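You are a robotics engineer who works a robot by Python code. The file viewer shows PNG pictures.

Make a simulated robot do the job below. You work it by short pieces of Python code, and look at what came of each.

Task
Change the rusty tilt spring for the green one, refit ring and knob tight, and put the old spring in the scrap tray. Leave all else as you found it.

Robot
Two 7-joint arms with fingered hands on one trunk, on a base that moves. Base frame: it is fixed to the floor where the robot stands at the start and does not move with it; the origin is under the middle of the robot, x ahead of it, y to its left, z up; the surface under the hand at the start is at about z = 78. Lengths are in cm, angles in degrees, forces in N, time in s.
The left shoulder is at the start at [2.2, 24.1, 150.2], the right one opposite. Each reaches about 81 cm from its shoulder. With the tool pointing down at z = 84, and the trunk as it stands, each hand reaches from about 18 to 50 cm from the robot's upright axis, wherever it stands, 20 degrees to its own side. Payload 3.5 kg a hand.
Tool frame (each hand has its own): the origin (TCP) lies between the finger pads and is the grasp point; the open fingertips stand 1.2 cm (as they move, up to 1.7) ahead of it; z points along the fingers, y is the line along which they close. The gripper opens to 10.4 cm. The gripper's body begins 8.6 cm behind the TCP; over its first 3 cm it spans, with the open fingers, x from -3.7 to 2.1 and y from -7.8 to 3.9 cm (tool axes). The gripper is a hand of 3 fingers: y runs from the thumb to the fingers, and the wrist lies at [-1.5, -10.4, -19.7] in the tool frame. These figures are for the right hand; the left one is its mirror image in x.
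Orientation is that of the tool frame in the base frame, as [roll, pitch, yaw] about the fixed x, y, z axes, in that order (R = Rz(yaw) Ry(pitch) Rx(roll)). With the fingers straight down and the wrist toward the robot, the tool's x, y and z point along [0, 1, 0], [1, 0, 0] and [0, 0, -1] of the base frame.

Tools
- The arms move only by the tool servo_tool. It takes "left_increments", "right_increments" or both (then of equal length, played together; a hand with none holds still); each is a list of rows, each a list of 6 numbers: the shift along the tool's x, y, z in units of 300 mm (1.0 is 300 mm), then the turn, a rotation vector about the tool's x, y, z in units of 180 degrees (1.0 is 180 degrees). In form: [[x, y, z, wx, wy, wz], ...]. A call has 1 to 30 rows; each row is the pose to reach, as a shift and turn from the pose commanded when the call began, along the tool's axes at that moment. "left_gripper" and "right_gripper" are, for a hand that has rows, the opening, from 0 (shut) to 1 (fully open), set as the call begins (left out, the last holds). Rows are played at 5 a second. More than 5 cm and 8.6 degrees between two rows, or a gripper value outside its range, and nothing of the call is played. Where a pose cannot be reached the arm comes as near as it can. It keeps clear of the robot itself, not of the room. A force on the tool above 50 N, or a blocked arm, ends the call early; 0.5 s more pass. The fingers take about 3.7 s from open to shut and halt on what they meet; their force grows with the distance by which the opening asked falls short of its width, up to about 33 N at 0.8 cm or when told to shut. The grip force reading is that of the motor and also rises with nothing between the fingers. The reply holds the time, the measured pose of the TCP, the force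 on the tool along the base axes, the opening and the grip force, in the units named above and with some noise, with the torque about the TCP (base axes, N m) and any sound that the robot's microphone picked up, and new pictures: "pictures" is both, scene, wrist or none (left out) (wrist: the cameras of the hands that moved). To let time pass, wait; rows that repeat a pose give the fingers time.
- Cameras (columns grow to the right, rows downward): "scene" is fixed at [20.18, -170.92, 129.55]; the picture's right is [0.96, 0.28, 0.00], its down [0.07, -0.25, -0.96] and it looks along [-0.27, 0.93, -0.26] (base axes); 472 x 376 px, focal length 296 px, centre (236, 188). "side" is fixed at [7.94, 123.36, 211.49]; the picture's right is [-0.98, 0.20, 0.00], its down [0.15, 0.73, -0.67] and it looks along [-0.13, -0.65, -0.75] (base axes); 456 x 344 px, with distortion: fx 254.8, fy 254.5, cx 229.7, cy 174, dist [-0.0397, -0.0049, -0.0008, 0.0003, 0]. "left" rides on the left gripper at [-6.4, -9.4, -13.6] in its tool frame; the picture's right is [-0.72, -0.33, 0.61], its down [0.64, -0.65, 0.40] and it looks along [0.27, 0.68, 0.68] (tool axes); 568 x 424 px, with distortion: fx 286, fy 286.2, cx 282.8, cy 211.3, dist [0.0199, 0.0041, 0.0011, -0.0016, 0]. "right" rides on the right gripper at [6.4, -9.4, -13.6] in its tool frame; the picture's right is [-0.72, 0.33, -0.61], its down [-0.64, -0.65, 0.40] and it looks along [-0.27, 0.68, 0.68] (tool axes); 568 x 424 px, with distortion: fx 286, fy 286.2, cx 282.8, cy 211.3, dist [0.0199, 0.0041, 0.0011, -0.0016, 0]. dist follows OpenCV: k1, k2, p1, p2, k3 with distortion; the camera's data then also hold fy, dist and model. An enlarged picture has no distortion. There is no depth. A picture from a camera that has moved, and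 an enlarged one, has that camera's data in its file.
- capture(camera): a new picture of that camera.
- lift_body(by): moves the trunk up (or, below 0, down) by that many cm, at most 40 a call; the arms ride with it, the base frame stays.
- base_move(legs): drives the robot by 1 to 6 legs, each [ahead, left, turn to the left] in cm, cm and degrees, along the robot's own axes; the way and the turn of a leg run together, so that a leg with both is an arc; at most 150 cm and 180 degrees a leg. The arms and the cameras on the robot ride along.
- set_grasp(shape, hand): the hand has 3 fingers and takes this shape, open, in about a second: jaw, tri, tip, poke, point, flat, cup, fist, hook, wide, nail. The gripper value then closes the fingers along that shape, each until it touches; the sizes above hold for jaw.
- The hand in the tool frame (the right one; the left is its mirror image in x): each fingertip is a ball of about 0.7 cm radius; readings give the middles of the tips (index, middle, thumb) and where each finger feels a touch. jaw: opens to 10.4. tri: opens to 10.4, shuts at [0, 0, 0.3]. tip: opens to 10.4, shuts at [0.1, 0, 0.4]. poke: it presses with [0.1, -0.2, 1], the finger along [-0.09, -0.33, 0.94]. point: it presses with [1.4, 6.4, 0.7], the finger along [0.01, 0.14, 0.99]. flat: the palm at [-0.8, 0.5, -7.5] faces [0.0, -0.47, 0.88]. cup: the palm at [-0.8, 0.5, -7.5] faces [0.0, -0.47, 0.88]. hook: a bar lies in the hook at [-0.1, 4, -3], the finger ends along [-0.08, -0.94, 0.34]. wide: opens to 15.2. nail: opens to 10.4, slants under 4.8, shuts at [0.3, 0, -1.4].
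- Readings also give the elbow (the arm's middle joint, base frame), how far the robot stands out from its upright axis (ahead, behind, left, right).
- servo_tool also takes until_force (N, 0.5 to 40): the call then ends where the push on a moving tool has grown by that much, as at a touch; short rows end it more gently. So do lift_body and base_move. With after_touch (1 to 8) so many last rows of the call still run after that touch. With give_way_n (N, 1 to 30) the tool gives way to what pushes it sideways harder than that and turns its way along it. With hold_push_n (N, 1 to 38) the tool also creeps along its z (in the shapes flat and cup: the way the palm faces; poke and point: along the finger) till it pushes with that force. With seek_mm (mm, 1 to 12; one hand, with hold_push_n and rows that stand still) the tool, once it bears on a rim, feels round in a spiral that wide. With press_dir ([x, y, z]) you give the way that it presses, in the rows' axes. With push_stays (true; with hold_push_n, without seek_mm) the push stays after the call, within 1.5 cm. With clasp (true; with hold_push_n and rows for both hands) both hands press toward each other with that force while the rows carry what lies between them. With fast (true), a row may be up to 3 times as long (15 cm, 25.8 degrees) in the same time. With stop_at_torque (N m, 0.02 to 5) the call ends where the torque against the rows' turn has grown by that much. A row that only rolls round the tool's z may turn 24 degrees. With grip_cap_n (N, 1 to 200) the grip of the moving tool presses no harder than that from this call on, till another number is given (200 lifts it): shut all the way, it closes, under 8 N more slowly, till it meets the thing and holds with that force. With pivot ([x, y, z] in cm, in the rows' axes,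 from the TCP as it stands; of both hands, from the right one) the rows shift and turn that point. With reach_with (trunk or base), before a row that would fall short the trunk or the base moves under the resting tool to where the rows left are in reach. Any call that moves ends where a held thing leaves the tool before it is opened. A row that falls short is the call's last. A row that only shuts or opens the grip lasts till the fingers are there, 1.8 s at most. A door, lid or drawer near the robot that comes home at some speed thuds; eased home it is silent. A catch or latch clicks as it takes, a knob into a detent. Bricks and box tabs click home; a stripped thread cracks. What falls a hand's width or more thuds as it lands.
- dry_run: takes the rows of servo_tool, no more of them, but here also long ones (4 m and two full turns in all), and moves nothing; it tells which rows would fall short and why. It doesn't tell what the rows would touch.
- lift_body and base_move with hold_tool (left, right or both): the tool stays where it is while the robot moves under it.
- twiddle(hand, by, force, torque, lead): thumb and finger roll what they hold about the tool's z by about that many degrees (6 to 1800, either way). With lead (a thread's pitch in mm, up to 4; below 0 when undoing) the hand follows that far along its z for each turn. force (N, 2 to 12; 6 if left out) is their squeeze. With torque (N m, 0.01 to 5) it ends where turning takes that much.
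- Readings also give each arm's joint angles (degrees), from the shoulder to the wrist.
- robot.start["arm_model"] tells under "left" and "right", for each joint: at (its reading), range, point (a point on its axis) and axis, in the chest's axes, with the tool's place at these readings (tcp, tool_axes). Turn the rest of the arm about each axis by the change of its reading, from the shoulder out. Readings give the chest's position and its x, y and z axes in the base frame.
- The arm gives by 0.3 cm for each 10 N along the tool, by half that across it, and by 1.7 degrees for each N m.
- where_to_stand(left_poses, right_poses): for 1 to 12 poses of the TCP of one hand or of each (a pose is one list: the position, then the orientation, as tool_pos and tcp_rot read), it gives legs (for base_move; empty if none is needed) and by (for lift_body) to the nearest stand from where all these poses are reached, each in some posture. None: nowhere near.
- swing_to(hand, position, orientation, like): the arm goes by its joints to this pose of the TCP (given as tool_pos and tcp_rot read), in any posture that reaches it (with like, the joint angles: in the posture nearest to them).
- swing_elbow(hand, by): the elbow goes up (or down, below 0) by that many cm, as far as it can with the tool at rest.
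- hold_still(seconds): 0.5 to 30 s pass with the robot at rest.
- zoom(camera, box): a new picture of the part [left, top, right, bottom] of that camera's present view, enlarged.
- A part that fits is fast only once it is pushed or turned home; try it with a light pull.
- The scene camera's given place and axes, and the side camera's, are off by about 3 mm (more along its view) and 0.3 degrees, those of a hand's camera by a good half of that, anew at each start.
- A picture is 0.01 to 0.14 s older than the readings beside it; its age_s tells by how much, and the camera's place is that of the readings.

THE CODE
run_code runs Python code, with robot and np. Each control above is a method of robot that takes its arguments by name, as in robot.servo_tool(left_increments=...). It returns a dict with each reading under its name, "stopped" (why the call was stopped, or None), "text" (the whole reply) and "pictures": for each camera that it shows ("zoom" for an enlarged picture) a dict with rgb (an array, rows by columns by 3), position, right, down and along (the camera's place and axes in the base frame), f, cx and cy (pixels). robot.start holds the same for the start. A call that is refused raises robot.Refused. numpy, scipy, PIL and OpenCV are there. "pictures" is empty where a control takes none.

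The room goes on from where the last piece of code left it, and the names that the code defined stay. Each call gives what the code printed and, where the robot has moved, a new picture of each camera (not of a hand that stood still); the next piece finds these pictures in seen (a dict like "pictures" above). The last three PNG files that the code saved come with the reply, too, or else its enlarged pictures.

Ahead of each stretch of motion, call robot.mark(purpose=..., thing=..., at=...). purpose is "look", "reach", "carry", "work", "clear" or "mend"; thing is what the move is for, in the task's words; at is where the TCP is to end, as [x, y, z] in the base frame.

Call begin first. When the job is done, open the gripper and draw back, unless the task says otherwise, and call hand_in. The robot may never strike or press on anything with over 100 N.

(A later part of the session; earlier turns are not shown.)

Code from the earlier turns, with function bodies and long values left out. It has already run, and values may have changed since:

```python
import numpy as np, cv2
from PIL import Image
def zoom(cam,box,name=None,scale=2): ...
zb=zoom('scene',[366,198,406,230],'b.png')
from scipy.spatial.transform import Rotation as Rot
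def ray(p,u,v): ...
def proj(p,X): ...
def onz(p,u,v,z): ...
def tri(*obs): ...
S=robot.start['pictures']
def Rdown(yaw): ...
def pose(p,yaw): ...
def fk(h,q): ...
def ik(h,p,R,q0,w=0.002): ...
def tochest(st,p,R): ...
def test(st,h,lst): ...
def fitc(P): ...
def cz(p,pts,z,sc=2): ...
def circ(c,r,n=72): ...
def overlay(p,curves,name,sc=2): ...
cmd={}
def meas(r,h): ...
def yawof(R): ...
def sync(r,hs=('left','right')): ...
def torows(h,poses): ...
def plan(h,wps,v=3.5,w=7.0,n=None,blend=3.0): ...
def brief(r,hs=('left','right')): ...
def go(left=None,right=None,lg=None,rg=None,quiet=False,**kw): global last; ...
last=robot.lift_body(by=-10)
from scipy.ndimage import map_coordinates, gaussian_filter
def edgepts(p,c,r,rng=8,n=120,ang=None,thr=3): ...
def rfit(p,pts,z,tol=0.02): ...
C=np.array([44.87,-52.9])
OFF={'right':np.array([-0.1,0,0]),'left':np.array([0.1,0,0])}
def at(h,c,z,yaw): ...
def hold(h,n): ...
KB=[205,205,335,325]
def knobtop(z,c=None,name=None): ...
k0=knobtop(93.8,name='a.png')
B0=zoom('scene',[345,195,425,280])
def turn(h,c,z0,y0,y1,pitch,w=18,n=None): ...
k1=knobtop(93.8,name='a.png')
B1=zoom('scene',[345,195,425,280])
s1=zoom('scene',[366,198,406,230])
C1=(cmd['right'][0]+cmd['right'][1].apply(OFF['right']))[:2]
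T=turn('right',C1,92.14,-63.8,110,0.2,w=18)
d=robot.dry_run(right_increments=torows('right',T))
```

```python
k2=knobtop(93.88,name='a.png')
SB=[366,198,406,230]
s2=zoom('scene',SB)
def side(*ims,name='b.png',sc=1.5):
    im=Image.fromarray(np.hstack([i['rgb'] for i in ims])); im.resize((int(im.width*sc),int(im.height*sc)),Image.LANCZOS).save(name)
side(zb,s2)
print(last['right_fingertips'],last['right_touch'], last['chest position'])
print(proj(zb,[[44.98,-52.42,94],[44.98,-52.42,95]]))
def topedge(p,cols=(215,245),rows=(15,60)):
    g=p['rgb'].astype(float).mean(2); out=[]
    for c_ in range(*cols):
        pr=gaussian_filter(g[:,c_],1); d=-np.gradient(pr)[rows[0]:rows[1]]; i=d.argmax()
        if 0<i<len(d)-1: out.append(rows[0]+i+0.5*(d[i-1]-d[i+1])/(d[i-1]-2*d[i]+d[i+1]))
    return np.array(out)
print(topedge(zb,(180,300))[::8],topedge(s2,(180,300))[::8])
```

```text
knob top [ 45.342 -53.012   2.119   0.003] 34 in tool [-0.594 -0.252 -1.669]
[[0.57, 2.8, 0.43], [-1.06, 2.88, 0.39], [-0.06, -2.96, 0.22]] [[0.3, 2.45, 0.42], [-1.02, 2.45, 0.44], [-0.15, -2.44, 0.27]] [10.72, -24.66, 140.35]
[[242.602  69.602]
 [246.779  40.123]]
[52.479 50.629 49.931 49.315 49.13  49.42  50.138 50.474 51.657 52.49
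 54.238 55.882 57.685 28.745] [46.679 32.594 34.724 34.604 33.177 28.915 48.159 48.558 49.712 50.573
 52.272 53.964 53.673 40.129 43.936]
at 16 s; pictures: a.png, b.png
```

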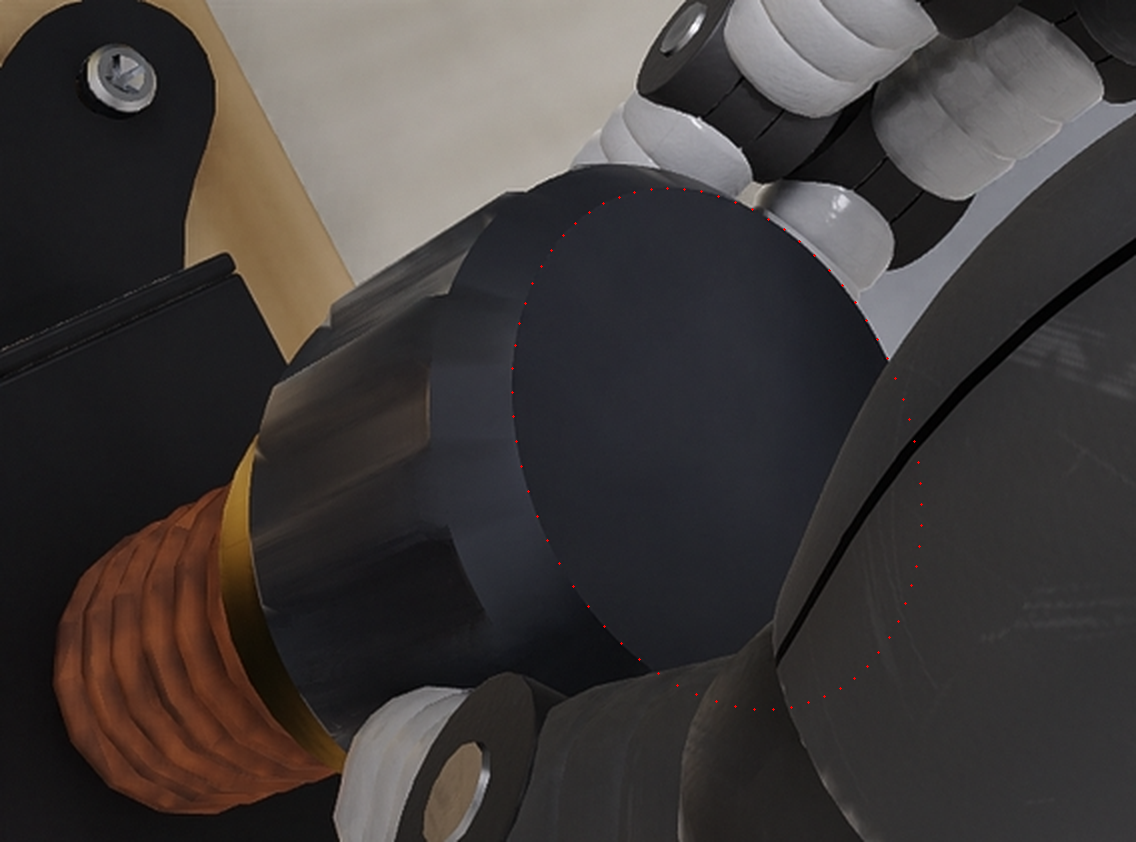

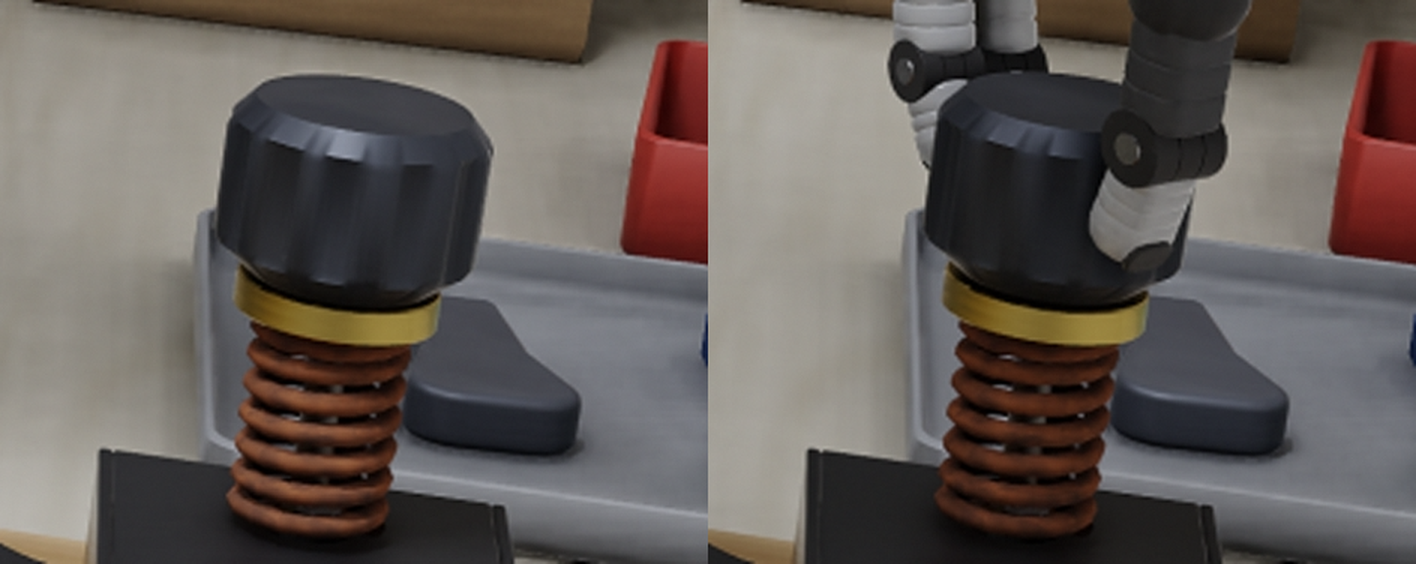

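```python
def camtool(p,r,h):
    P,R=meas(r,h); return R.inv().apply(p['position']-P), R.inv().apply(p['along'])
print(camtool(S['right'],robot.start,'right'))
print(camtool(k2[1],last,'right'),camtool(seen['right'],last,'right'))
print(k1[1]['position'],k2[1]['position'],k0[1]['position'])
for i in range(3):
    r=robot.capture(camera='right'); print(r['pictures']['right']['position'], r['text'][:200])
```

```text
(array([  6.329,  -9.399, -13.492]), array([-0.268,  0.684,  0.679]))
(array([  6.169,  -9.475, -13.571]), array([-0.267,  0.684,  0.679])) (array([  6.169,  -9.475, -13.571]), array([-0.267,  0.684,  0.679]))
[ 46.82 -41.62 105.61] [ 42.16 -64.01 105.77] [ 48.06 -41.79 105.74]
[ 42.16 -64.01 105.77] taken
[ 42.16 -64.01 105.77] taken
[ 42.16 -64.01 105.77] taken
at 16 s; pictures: none, as the robot has not moved
```

```python
CAM={}
for h,sx in (('right',1),('left',-1)):
    M=np.array([[-0.717,0.327*sx,-0.614*sx],[-0.642*sx,-0.652,0.4035],[-0.268*sx,0.684,0.678]]).T
    U,_,Vt=np.linalg.svd(M); CAM[h]=(np.array([6.4*sx,-9.4,-13.6]),U@Vt)
def recam(p,h,P=None,R=None):
    if P is None: P=np.zeros(3); R=Rdown(0)
    q=dict(p); t,M=CAM[h]; q['position']=P+R.apply(t); A=R.as_matrix()@M
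    q['right'],q['down'],q['along']=A.T; return q
def intool(p,h,pts,z):
    f=cz(recam(p,h),pts,-z,1); return np.array([f[1],f[0],z,f[2],f[3]])
print(intool(k0[1],'right',k0[2],-1.72),intool(k1[1],'right',k1[2],-1.66),intool(k2[1],'right',k2[2],-1.66))
print(recam(S['left'],'left',*meas(robot.start,'left'))['right'],S['left']['right'])
```

```text
[-0.246 -0.14  -1.72   2.133  0.005] [-0.306 -0.11  -1.66   2.138  0.005] [-0.416 -0.13  -1.66   2.129  0.003]
[-0.327 -0.717 -0.616] [-0.327 -0.719 -0.613]
at 16 s; pictures: none, as the robot has not moved
```

```python
C=np.array([44.99,-52.89]); OFF['right']=np.array([-0.25,0.0,0])
ref_top=topedge(zb,(230,268))
def rise(expect):
    s=zoom('scene',SB); c0=int(round(ref_top.mean()-expect*29.5))
    g=s['rgb'].astype(float).mean(2); out=[]
    for j,c_ in enumerate(range(230,268)):
        lo=max(1,c0-14); pr=gaussian_filter(g[:,c_],1); d=-np.gradient(pr)[lo:c0+10]; i=d.argmax()
        if 0<i<len(d)-1: out.append(ref_top[j]-(lo+i+0.5*(d[i-1]-d[i+1])/(d[i-1]-2*d[i]+d[i+1])))
    return np.median(out)/29.5, s
H=0.066; turned=180
def stroke_off():
    global H,turned
    go(right=hold('right',1),rg=6.1,quiet=True)
    z0=cmd['right'][0][2]; z1=92.15+H
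    go(right=turn('right',C,z0,yawof(cmd['right'][1]),-70,(z0-z1)*2,w=22),quiet=True)
    print('free-air err',meas(last,'right')[0]-cmd['right'][0],last['right_tcp_rot'],last['stopped'],last['right_joint angles'])
    go(right=hold('right',1),rg=4.0,grip_cap_n=14)
    go(right=turn('right',C,z1,-70,110,0.42,w=20),stop_at_torque=0.8)
    h_,s=rise(H+0.07); turned+=180; print('turned',turned,'rise',h_,'step',h_-H, last['right_fingertips']); st=h_-H; H=h_
    return st,s
st_,s3=stroke_off(); side(zb,s3)
```

```text
free-air err [-0.035 -0.006 -0.016] [-179.7, 0.0, 19.8] None [12.9, 6.8, -34.9, 92.0, -24.8, -95.8, 85.2]
t 21.6 stopped: None []
  right [45.13, -52.81, 92.2] [-179.7, 0.2, 20.3] F [0.6, 1.0, 0.7] T [-0.04, 0.01, 0.04] w 4.36 g 13.6 q [12.9, 6.8, -35.0, 91.8, -24.8, -95.7, 85.0]
t 24.4 stopped: None []
  right [44.72, -52.85, 92.38] [179.7, 0.0, -159.6] F [3.5, 1.0, -4.4] T [0.06, -0.01, -0.01] w 4.21 g 8.5 q [51.7, 27.9, -71.9, 56.5, 99.4, -78.4, -108.7]
turned 360 rise 0.12846870056299572 step 0.06246870056299572 [[0.45, 2.77, 0.42], [-1.13, 2.85, 0.38], [-0.14, -3.0, 0.26]]
at 24 s; pictures: scene, side, b.png
```

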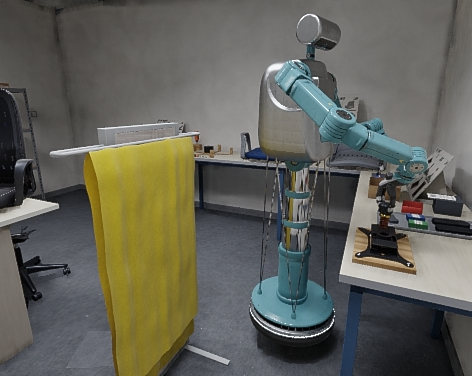

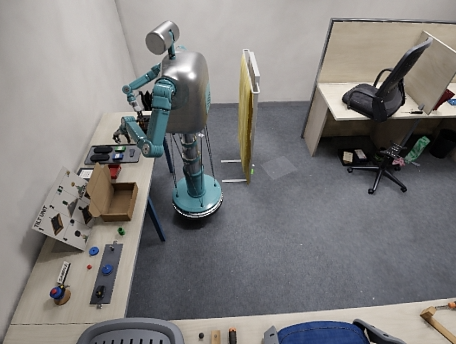

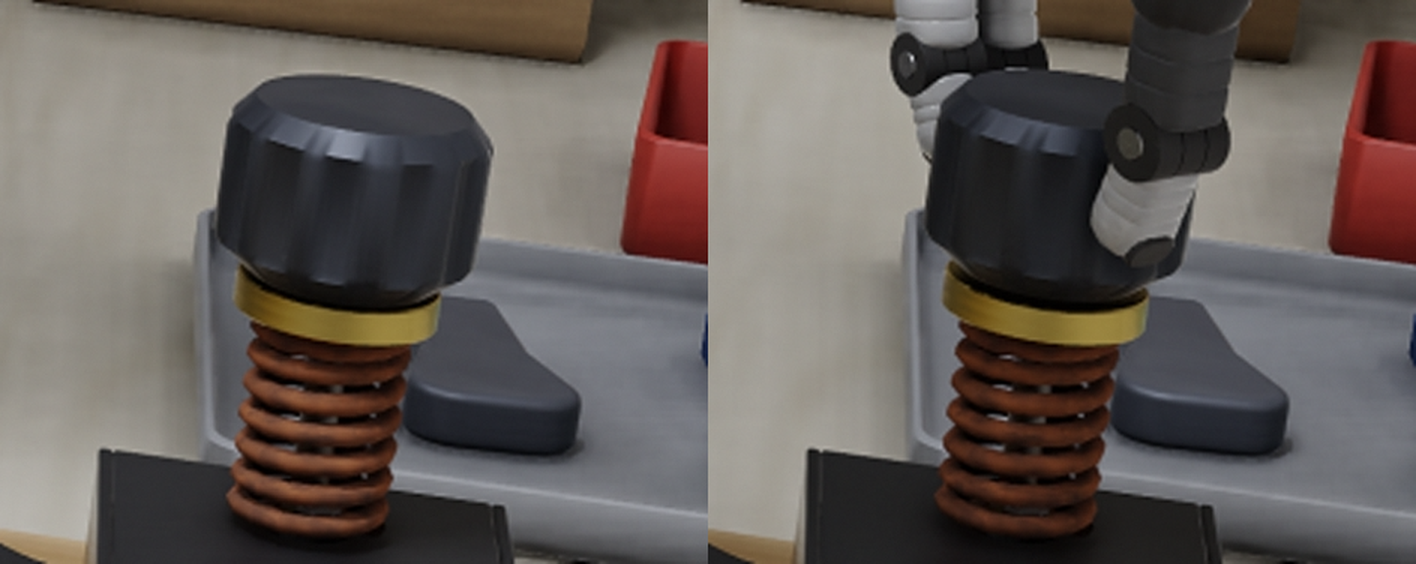

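```python
def blend(h,a=0.7):
    P,R=meas(last,h); p0,R0=cmd[h]
    cmd[h]=(p0+a*(P-p0), Rot.from_rotvec(a*(R*R0.inv()).as_rotvec())*R0)
def stroke_off():
    global H,turned
    go(right=hold('right',1),rg=6.1,quiet=True); blend('right')
    z0=cmd['right'][0][2]; z1=92.15+H
    go(right=turn('right',C,z0,yawof(cmd['right'][1]),-70,(z0-z1)*2,w=22),quiet=True)
    print('free-air err',meas(last,'right')[0]-cmd['right'][0],last['right_tcp_rot'],last['stopped'])
    if last['stopped']: return 9,None
    blend('right',0.5)
    go(right=hold('right',1),rg=4.0,grip_cap_n=14)
    go(right=turn('right',C,z1,-70,110,0.42,w=20),stop_at_torque=0.8)
    h_,s=rise(H+0.1); turned+=180; print('turned',turned,'rise',round(h_,3),'step',round(h_-H,3), last['right_fingertips']); st=h_-H; H=h_
    return st,s
for i in range(4):
    st_,s3=stroke_off()
    if last['stopped'] or not 0.04<st_<0.09 or last['right_contact_force'][2]>-2: break
side(zb,s3)
```

```text
free-air err [-0.195 -0.026  0.122] [179.7, 0.0, 19.7] None
t 31.0 stopped: None []
  right [45.06, -52.78, 92.39] [179.7, 0.1, 19.9] F [1.1, -0.5, 0.1] T [-0.01, 0.0, 0.01] w 4.14 g 11.4 q [13.6, 7.5, -36.4, 91.9, -24.3, -96.6, 86.3]
t 33.6 stopped: None []
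  right [44.79, -52.89, 92.58] [-179.7, -0.3, -160.1] F [1.1, 1.1, -2.0] T [0.0, -0.01, -0.01] w 4.18 g 8.2 q [52.4, 27.9, -73.0, 56.9, 99.7, -77.9, -107.5]
turned 540 rise 0.189 step 0.061 [[0.59, 2.82, 0.41], [-1.07, 2.82, 0.39], [0.0, -3.03, 0.25]]
free-air err [-0.045  0.064  0.2  ] [-179.9, -0.2, 19.8] None
t 38.9 stopped: None []
  right [45.21, -52.75, 92.51] [-179.8, -0.1, 20.0] F [2.2, -0.9, -0.5] T [-0.01, -0.01, -0.01] w 4.28 g 13.7 q [15.8, 9.9, -39.6, 92.0, -20.4, -97.8, 89.1]
t 41.4 stopped: None []
  right [44.68, -52.93, 92.51] [179.7, 0.4, -160.0] F [-1.2, -1.7, 0.1] T [-0.07, -0.03, -0.04] w 4.24 g 10.5 q [53.4, 28.8, -75.9, 57.5, 102.7, -76.0, -108.6]
turned 720 rise 0.254 step 0.065 [[0.65, 2.72, 0.33], [-1.09, 2.86, 0.38], [0.08, -3.06, 0.32]]
at 41 s; pictures: scene, side, b.png
```

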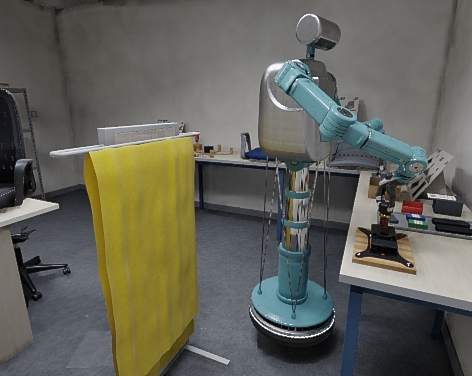

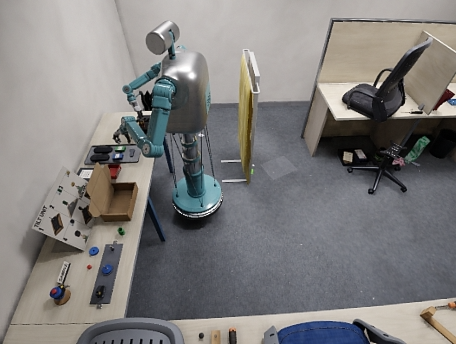

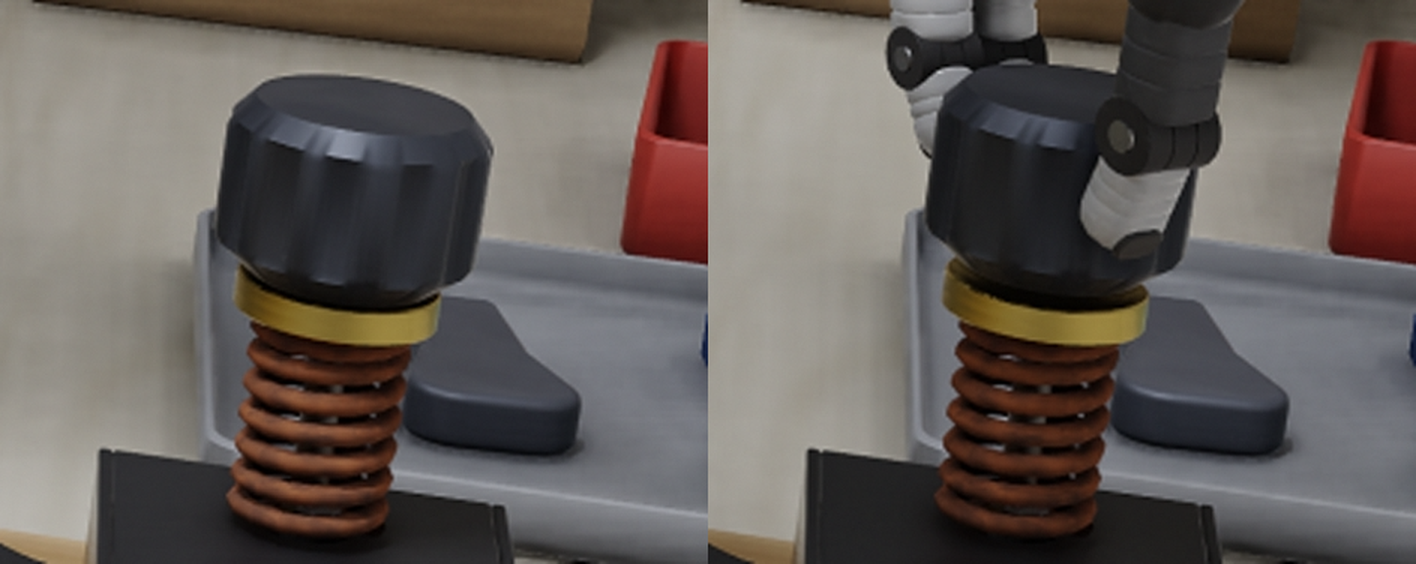

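```python
def shift(h,d,n=1):
    p,R=cmd[h]; return [(p+np.array(d,float)*(i+1)/n,R) for i in range(n)]
go(right=shift('right',[0,0,0.2]))
h_,s3=rise(H+0.1); print(h_,H)
```

```text
t 41.8 stopped: None []
  right [44.68, -52.93, 92.55] [179.9, 0.3, -160.1] F [-1.9, -1.0, -3.8] T [-0.06, -0.02, 0.0] w 4.24 g 10.1 q [53.4, 28.8, -75.9, 57.5, 102.5, -76.1, -108.2]
0.2537417741037638 0.2539712834210643
at 42 s; pictures: scene, side, 065_zoom.png
```

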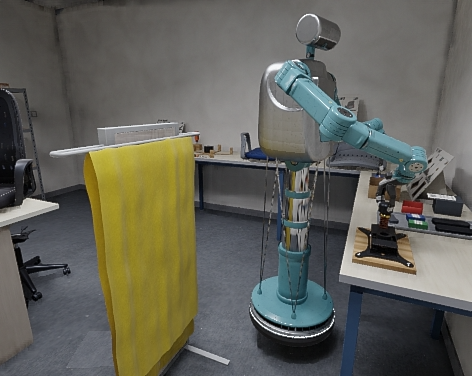

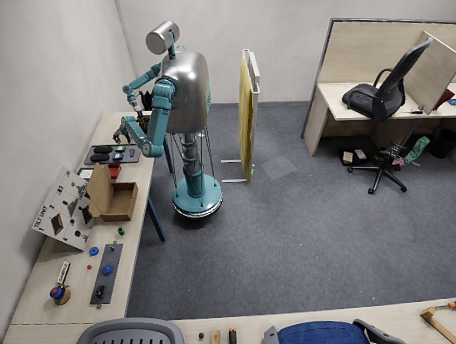

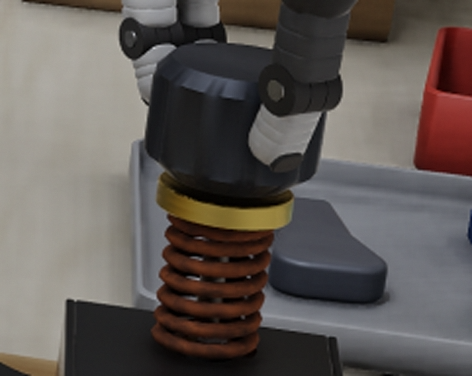

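```python
def stroke_off():
    global H,turned
    go(right=hold('right',1),rg=6.1,quiet=True); blend('right',0.25)
    z0=cmd['right'][0][2]; z1=92.15+H
    go(right=turn('right',C,z0,yawof(cmd['right'][1]),-70,(z0-z1)*2,w=22),quiet=True)
    print('free-air err',meas(last,'right')[0]-cmd['right'][0],last['right_tcp_rot'],last['stopped'])
    if last['stopped']: return 9,None
    go(right=hold('right',1),rg=4.0,grip_cap_n=14)
    go(right=turn('right',C,z1,-70,110,0.54,w=20),stop_at_torque=0.8)
    h_,s=rise(H+0.12); turned+=180; print('turned',turned,'rise',round(h_,3),'step',round(h_-H,3), last['right_fingertips']); st=h_-H; H=h_
    return st,s
for i in range(4):
    st_,s3=stroke_off()
    if last['stopped'] or not 0.04<st_<0.09: break
side(zb,s3)
```

```text
free-air err [ 0.195 -0.026  0.016] [-179.8, -0.4, 19.8] None
t 48.0 stopped: None []
  right [45.28, -52.8, 92.41] [-179.8, -0.3, 20.2] F [-0.6, 0.0, 0.8] T [-0.01, -0.03, -0.03] w 4.23 g 12.8 q [16.2, 10.7, -40.6, 91.8, -19.4, -97.5, 90.2]
t 50.5 stopped: None []
  right [44.7, -53.03, 92.59] [179.8, 0.3, -160.1] F [-2.4, 0.1, -3.1] T [0.02, 0.0, 0.0] w 4.27 g 11.4 q [54.6, 28.8, -78.4, 56.9, 104.7, -75.2, -108.9]
turned 900 rise 0.316 step 0.062 [[0.71, 2.74, 0.32], [-1.08, 2.94, 0.43], [0.13, -2.92, 0.23]]
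free-air err [ 0.085  0.024 -0.176] [-179.9, -0.2, 20.1] None
t 55.9 stopped: None []
  right [45.37, -52.79, 92.36] [180.0, 0.0, 20.3] F [0.7, 0.5, -0.7] T [-0.03, 0.0, 0.02] w 4.2 g 10.8 q [17.1, 11.5, -42.1, 91.8, -18.0, -98.2, 91.2]
t 58.7 stopped: None []
  right [44.81, -53.04, 92.49] [-180.0, 0.2, -159.8] F [-2.6, 0.1, -3.8] T [-0.04, 0.02, -0.05] w 4.19 g 7.9 q [54.8, 28.9, -78.6, 57.4, 104.4, -75.2, -108.6]
turned 1080 rise 0.379 step 0.063 [[0.66, 2.85, 0.31], [-1.09, 2.89, 0.4], [0.1, -2.94, 0.33]]
free-air err [ 0.055  0.094 -0.039] [-179.9, -0.1, 20.2] None
t 64.4 stopped: None []
  right [45.33, -52.79, 92.46] [-179.9, 0.0, 20.4] F [1.7, -0.8, 0.5] T [-0.07, -0.01, 0.05] w 4.12 g 10.5 q [18.2, 12.8, -44.0, 92.2, -16.4, -99.0, 92.6]
t 67.1 stopped: None []
  right [44.9, -52.88, 92.73] [179.9, 0.1, -159.9] F [-3.6, 0.7, -2.1] T [-0.05, -0.05, -0.02] w 4.13 g 7.2 q [55.6, 28.9, -80.1, 57.2, 105.8, -74.8, -108.6]
turned 1260 rise 0.444 step 0.065 [[0.6, 2.78, 0.41], [-1.15, 2.89, 0.43], [0.08, -3.03, 0.24]]
free-air err [-0.015 -0.036  0.026] [-179.8, -0.2, 19.8] None
t 72.7 stopped: None []
  right [45.26, -52.83, 92.72] [-179.9, 0.0, 20.1] F [-0.1, 0.7, -0.2] T [-0.05, -0.01, 0.02] w 4.31 g 13.7 q [17.9, 12.3, -43.3, 92.3, -16.8, -99.1, 92.1]
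t 75.3 stopped: None []
  right [44.8, -52.97, 92.8] [179.7, -0.2, -160.1] F [-1.0, -1.2, -2.5] T [-0.01, -0.01, -0.08] w 4.1 g 9.3 q [55.3, 29.0, -79.3, 57.4, 105.3, -75.3, -108.3]
turned 1440 rise 0.505 step 0.061 [[0.64, 2.85, 0.35], [-1.07, 2.78, 0.42], [0.09, -2.98, 0.24]]
at 75 s; pictures: scene, side, b.png
```

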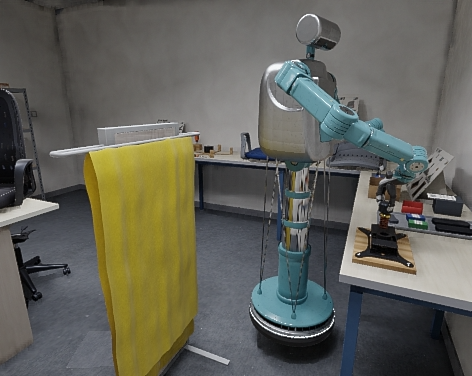

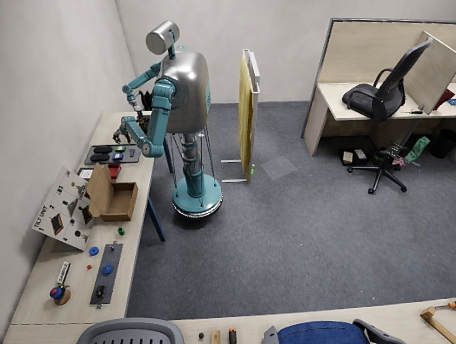

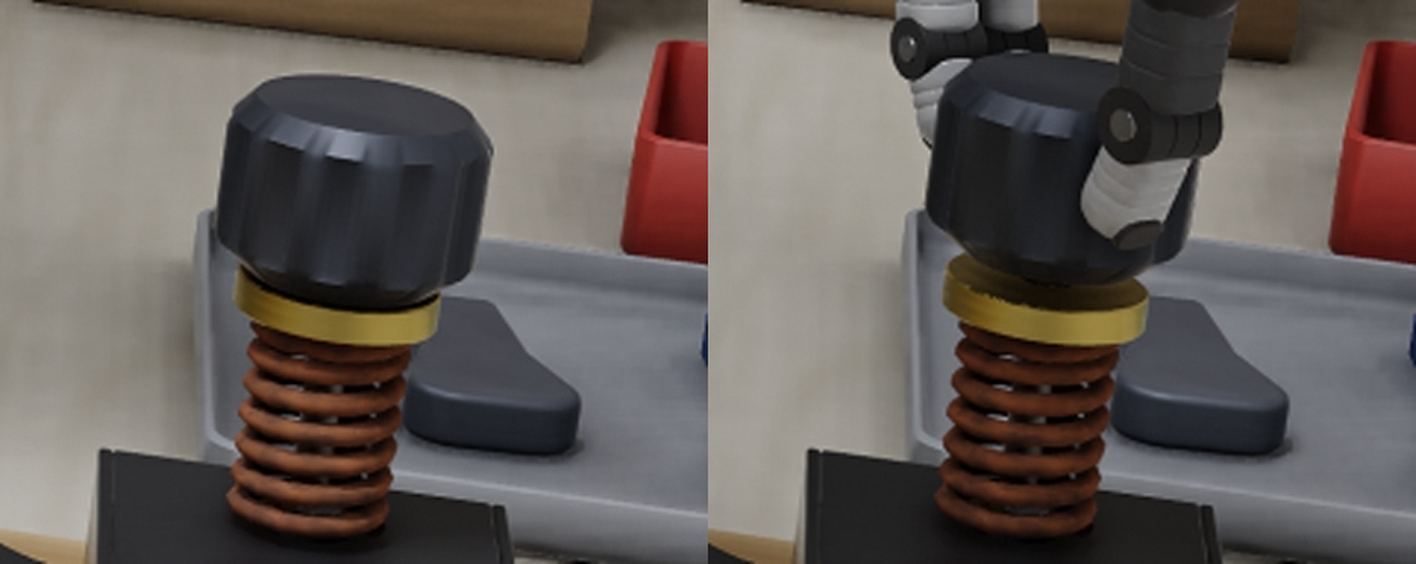

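```python
for i in range(4):
    st_,s3=stroke_off()
    if last['stopped'] or not 0.045<st_<0.08: break
side(zb,s3)
```

```text
free-air err [ 0.025  0.064 -0.045] [179.8, 0.0, 20.0] None
t 80.5 stopped: None []
  right [45.27, -52.74, 92.59] [179.9, 0.1, 20.0] F [0.9, 1.0, 0.2] T [-0.05, -0.03, 0.0] w 4.18 g 10.8 q [16.8, 11.1, -41.5, 92.3, -18.8, -98.8, 90.4]
t 83.2 stopped: None []
  right [44.79, -52.87, 92.93] [180.0, -0.1, -159.9] F [0.2, -0.1, -0.9] T [-0.02, -0.03, 0.03] w 4.29 g 10.4 q [54.7, 29.1, -77.7, 58.1, 103.7, -76.0, -107.7]
turned 1620 rise 0.764 step 0.259 [[0.62, 2.63, 0.35], [-1.12, 2.88, 0.37], [0.0, -3.0, 0.27]]
at 83 s; pictures: scene, side, b.png
```

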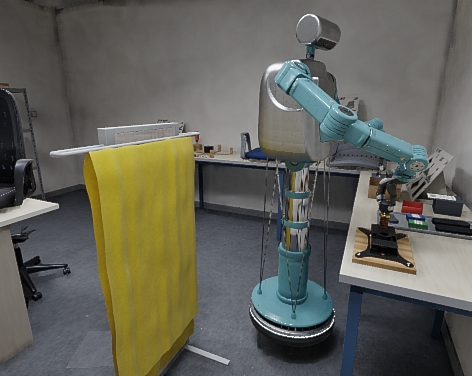

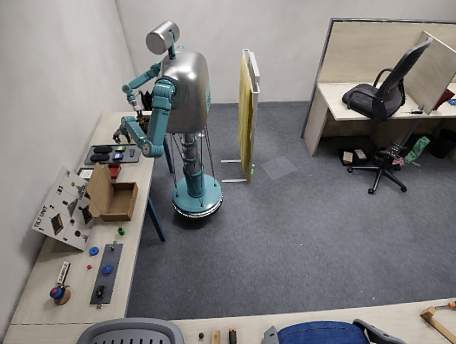

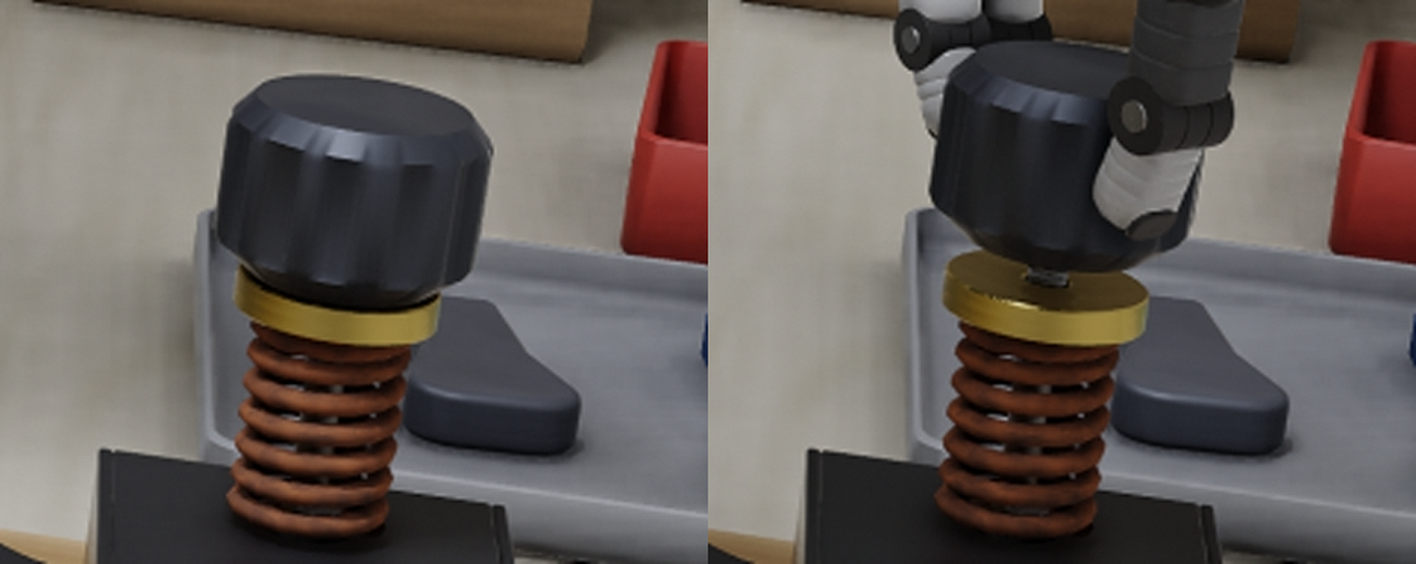

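```python
def knob_in_tool(z=-1.65,name=None,c0=(-0.35,-0.12)):
    p=recam(zoom('right',KB),'right')
    f,pp=rfit(p,edgepts(p,[c0[1],c0[0],-z],2.125,rng=16,thr=0.8),-z)
    if name: overlay(p,[circ([*f[:2],-z],f[2])],name)
    print('knob in tool x,y,r',f[[1,0,2,3]],len(pp)); return f,p,pp
kf=knob_in_tool(name='a.png')
robot.mark(purpose='carry',thing='knob',at=[61,-62,80.4])
go(right=[(cmd['right'][0]+[0,0,dz],cmd['right'][1]) for dz in (0.4,1.1,2.0,3.0)])
s4=zoom('scene',[364,190,410,228],'b.png')
```

```text
knob in tool x,y,r [-0.447 -0.155  2.104  0.01 ] 54
t 84.6 stopped: None []
  right [44.58, -52.88, 96.14] [-179.7, -0.2, -159.9] F [-1.2, 0.6, -0.9] T [0.02, -0.01, -0.02] w 4.24 g 9.5 q [57.4, 32.5, -78.7, 65.3, 104.8, -76.7, -102.8]
at 85 s; pictures: scene, right, side, a.png, b.png
```

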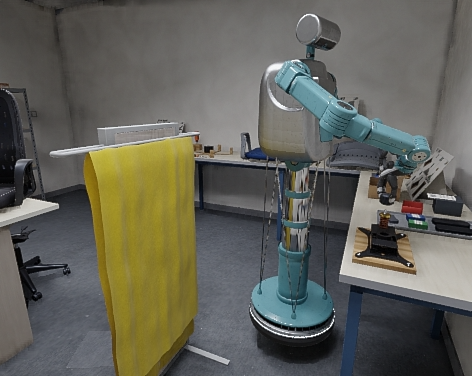

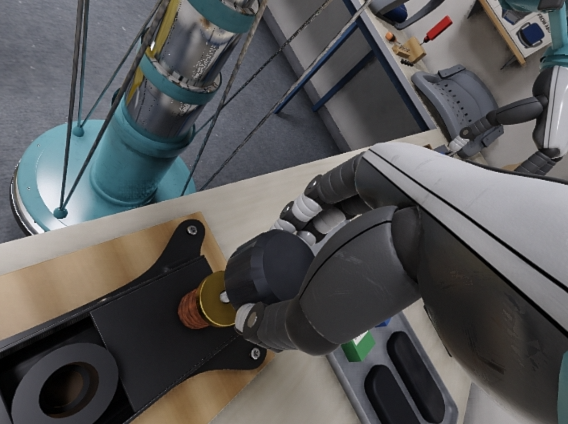

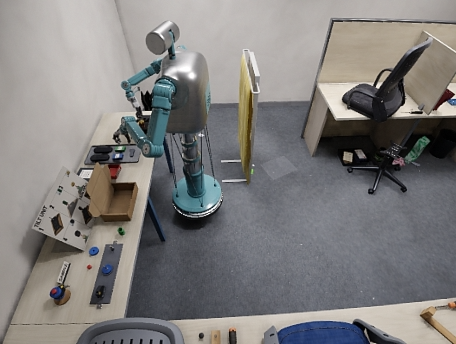

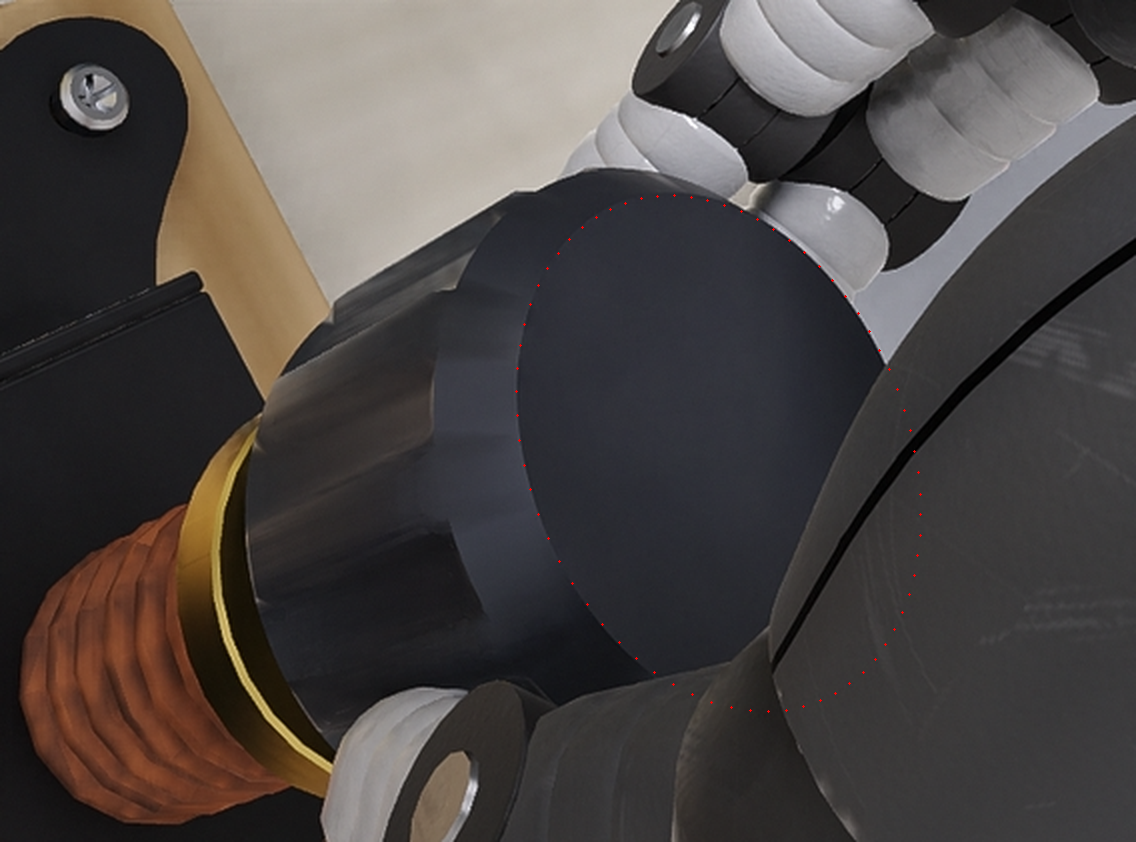

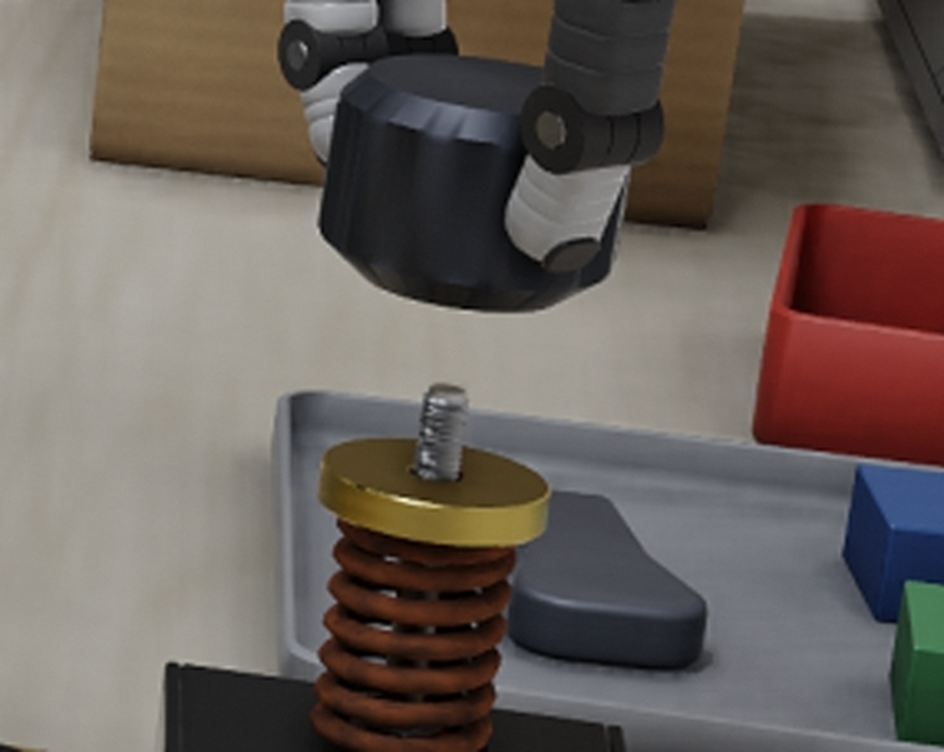

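```python
R110=zoom('right',[165,255,265,345]); R110pose=meas(last,'right')
blend('right',0.5)
PR=plan('right',[(61,-62,95,0)],v=3.5,w=8.3)
d=robot.dry_run(right_increments=torows('right',PR)); print(d['text'],len(PR))
if 'every row is in reach' in d['text']:
    go(right=PR)
    last=robot.lift_body(by=-12); print(last['text']); sync(last)
    s5=zoom('scene',[395,205,465,265],'b.png')
```

```text
every row is in reach
right fingertips at the last pose, as now bent (base frame): [[63.9, -61.4, 94.5], [64.0, -63.1, 94.5], [58.1, -62.0, 94.6]] 16
t 88.2 stopped: None []
  right [61.18, -62.0, 94.89] [179.9, 0.0, 90.1] F [0.1, -0.4, -0.7] T [0.01, -0.01, -0.01] w 4.29 g 10.0 q [59.6, 30.1, -82.9, 57.3, 55.9, -32.4, 23.7]
time: 90.3
left_tool_pos: [52.01, -15.97, 88.06]
left_tcp_rot: [179.9, 0.1, 64.8]
left_contact_force: [-0.3, 0.1, 0.1]
left_ft_torque: [0.0, 0.02, 0.0]
left_width: 5.48
left_gripper_force: 0.0
left_shape: jaw
left_fingertips: [[-0.53, 3.43, 0.51], [1.13, 3.46, 0.37], [0.06, -3.59, 0.23]]
left_joint angles: [3.1, 33.3, -26.5, 126.6, 11.3, -74.6, 31.1]
left_elbow: [27.11, 11.85, 102.12]
right_tool_pos: [61.05, -61.94, 82.96]
right_tcp_rot: [-180.0, -0.1, 90.2]
right_contact_force: [0.2, 0.1, -0.5]
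right_ft_torque: [-0.01, -0.01, -0.03]
right_width: 4.25
right_gripper_force: 10.7
right_shape: jaw
right_fingertips: [[0.65, 2.65, 0.32], [-1.0, 2.93, 0.36], [0.07, -3.01, 0.32]]
right_touch: [[0.52, 2.25, 0.41], [-0.94, 2.35, 0.36], [-0.18, -2.55, 0.32]]
right_joint angles: [45.4, 28.0, -49.8, 65.1, 40.1, -45.6, 12.3]
right_elbow: [23.45, -65.87, 108.56]
trunk travel left (down, up): [-37.7, 37.7]
robot x, y, heading: [10.06, -24.68, -15.5]
stands out: [66.2, 24.0, 46.8, 43.9]
chest position: [12.32, -24.98, 128.32]
chest axes: [[0.9603, -0.2689, -0.074], [0.2696, 0.963, -0.0001], [0.0713, -0.0199, 0.9973]]
at 90 s; pictures: scene, right, left, side, b.png
```

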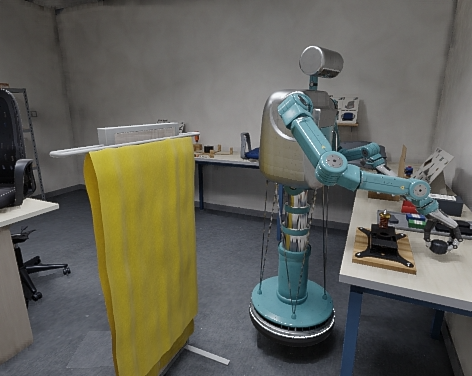

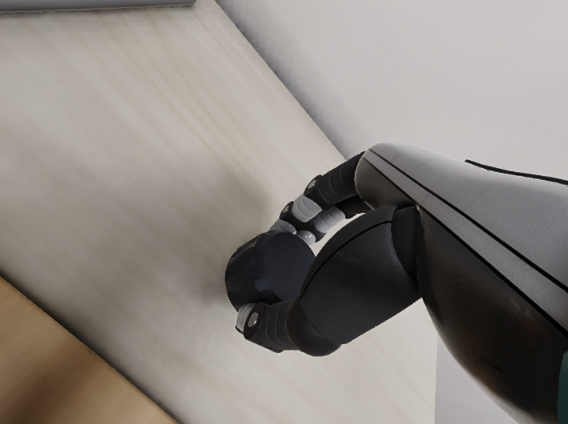

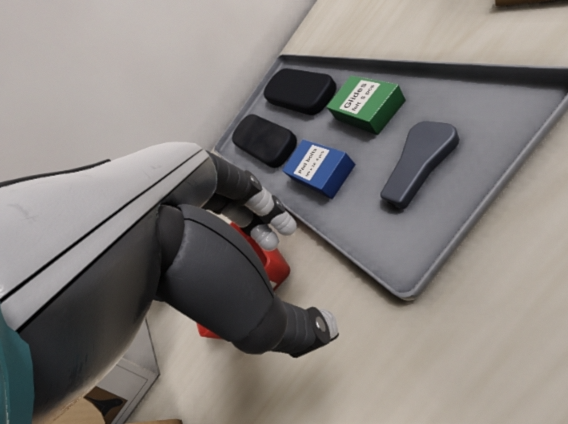

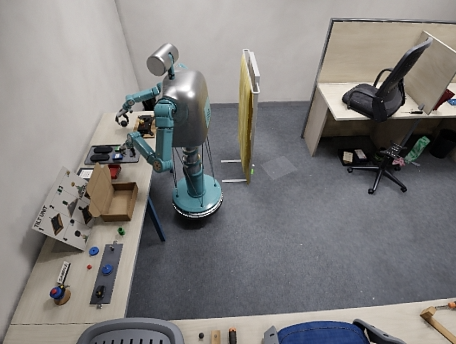

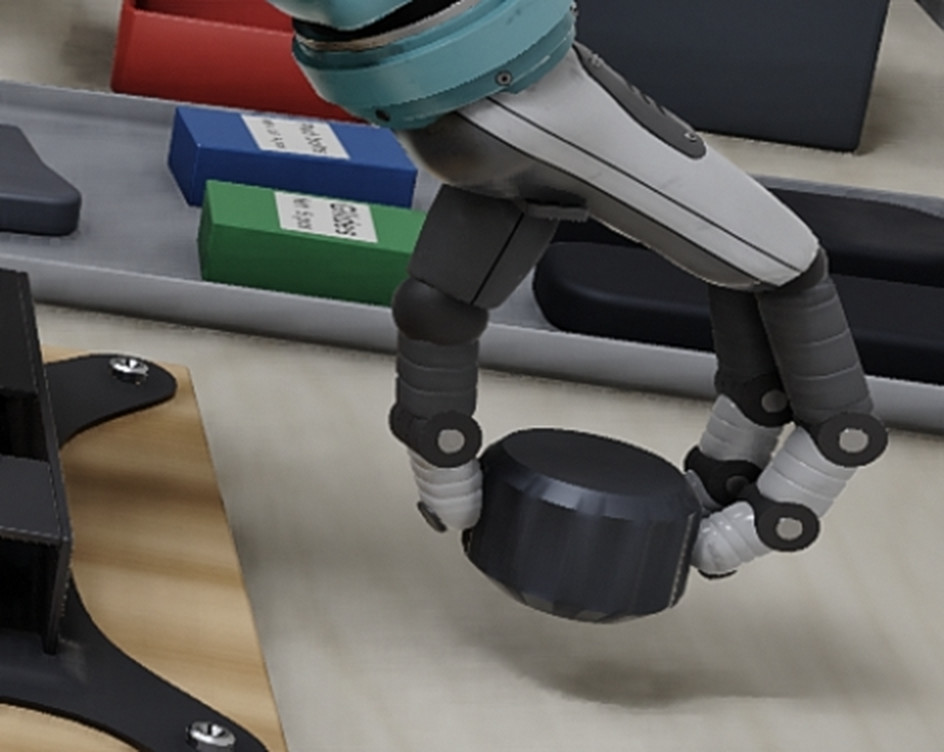

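```python
go(right=[(cmd['right'][0]+[0,0,-dz],cmd['right'][1]) for dz in (0.5,1.0,1.5,1.95,2.3,2.55,2.75,2.95,3.15,3.35)],until_force=2.5)
print(last['text'][-300:])
kf2=knob_in_tool()
s5=zoom('scene',[415,228,465,268],'b.png')
```

```text
t 92.3 stopped: stopped in row 7 (right hand): the force on the tool changed by as much as was asked; the commanded pose now lies on the row's line, as far along as the tool got []
  right [61.15, -62.02, 80.6] [-180.0, -0.1, 90.1] F [-0.2, 0.7, 0.1] T [-0.01, 0.02, -0.01] w 4.32 g 11.0 q [44.8, 25.7, -50.2, 59.4, 40.5, -41.4, 9.9]
6.8, 42.7]
chest position: [12.32, -24.99, 128.31]
chest axes: [[0.9603, -0.2688, -0.0741], [0.2696, 0.963, 0.0], [0.0714, -0.02, 0.9972]]
stopped in row 7 (right hand): the force on the tool changed by as much as was asked; the commanded pose now lies on the row's line, as far along as the tool got
knob in tool x,y,r [-0.465 -0.149  2.127  0.007] 65
at 92 s; pictures: scene, right, side, b.png
```

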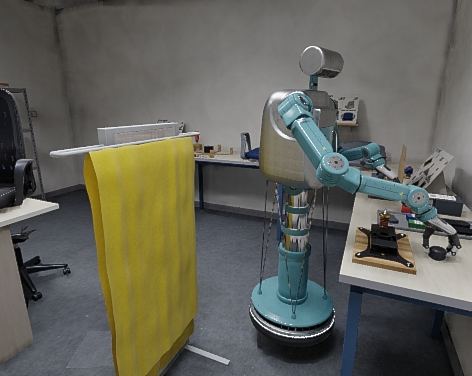

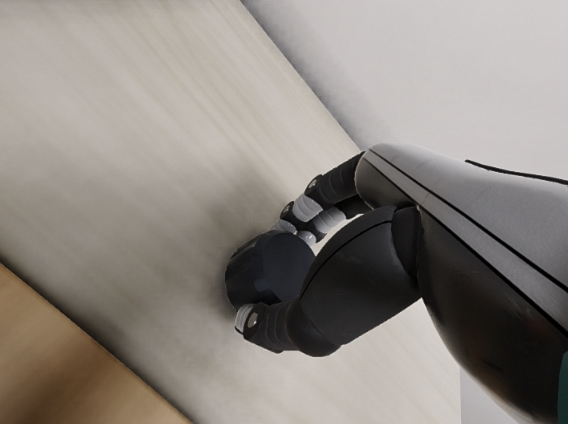

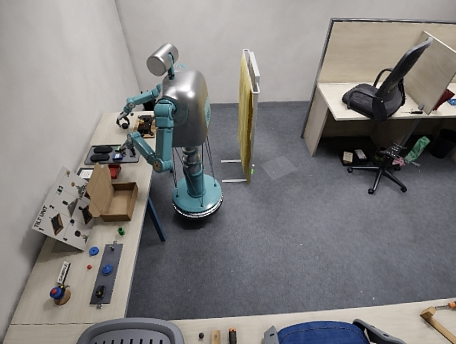

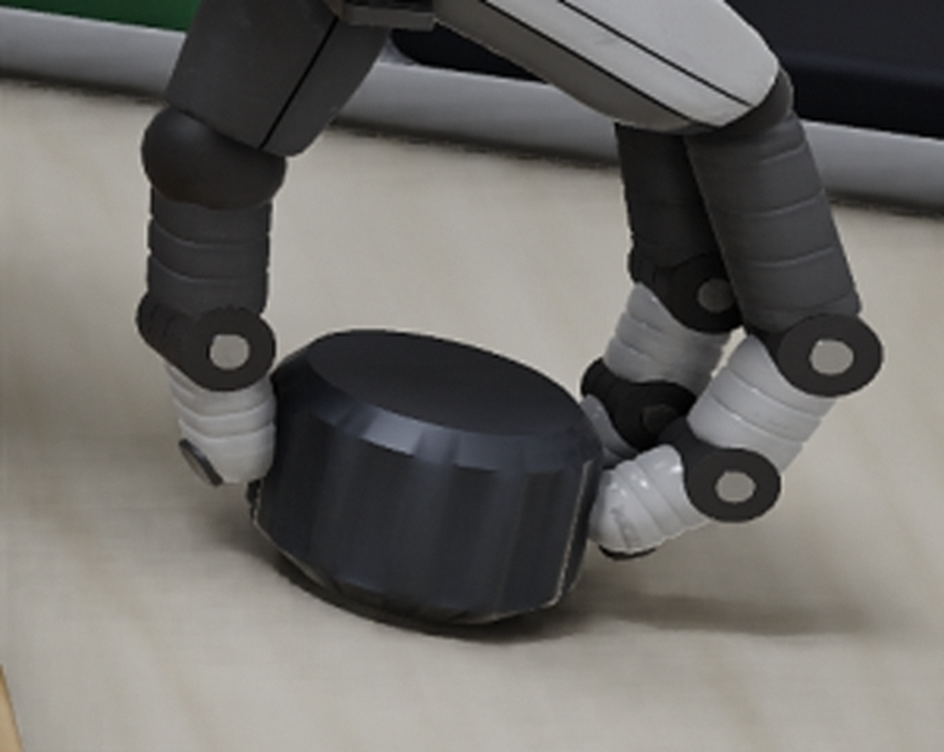

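```python
KN=meas(last,'right')
robot.mark(purpose='clear',thing='knob',at=[61.15,-62,86])
go(right=hold('right',1),rg=6.2)
kf3=knob_in_tool(); KN2=meas(last,'right')
robot.mark(purpose='reach',thing='ring',at=[45,-52.7,89.8])
OFF['right']=np.array([-0.22,0,0])
a=at('right',C,92.2,-10)
PR=plan('right',[(61.15,-62,88,0),(57,-60,95.5,-3),(a[0],a[1],96,-10),a],v=3.5,blend=3)
print(np.array([p for p,_ in PR]).round(1))
go(right=PR)
s6=zoom('scene',[362,194,410,232],'b.png')
r6=zoom('right',[195,225,315,345],'a.png')
```

```text
t 93.6 stopped: None []
  right [61.15, -62.04, 80.59] [-180.0, -0.1, 90.1] F [-0.2, 0.8, -0.5] T [0.0, 0.0, 0.05] w 5.99 g 0.0 q [44.9, 25.6, -50.2, 59.4, 40.5, -41.4, 9.9]
knob in tool x,y,r [-0.456 -0.161  2.139  0.004] 66
[[ 61.2 -62.   81.9]
 [ 61.2 -62.   84.5]
 [ 60.8 -61.8  87.8]
 [ 59.6 -61.3  90.8]
 [ 58.  -60.5  93.5]
 [ 55.7 -59.2  95.4]
 [ 53.  -57.5  95.7]
 [ 50.2 -55.8  95.8]
 [ 47.4 -54.1  95.9]
 [ 45.2 -52.8  95. ]
 [ 45.  -52.7  93.1]
 [ 45.  -52.7  92.2]]
t 96.4 stopped: None []
  right [44.91, -52.69, 92.07] [-179.9, 0.3, 80.2] F [0.6, 0.8, 0.4] T [-0.01, -0.03, 0.04] w 6.0 g 0.1 q [27.7, 43.3, -48.6, 126.3, 17.5, -81.0, 53.2]
at 96 s; pictures: scene, right, side, b.png, a.png
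```

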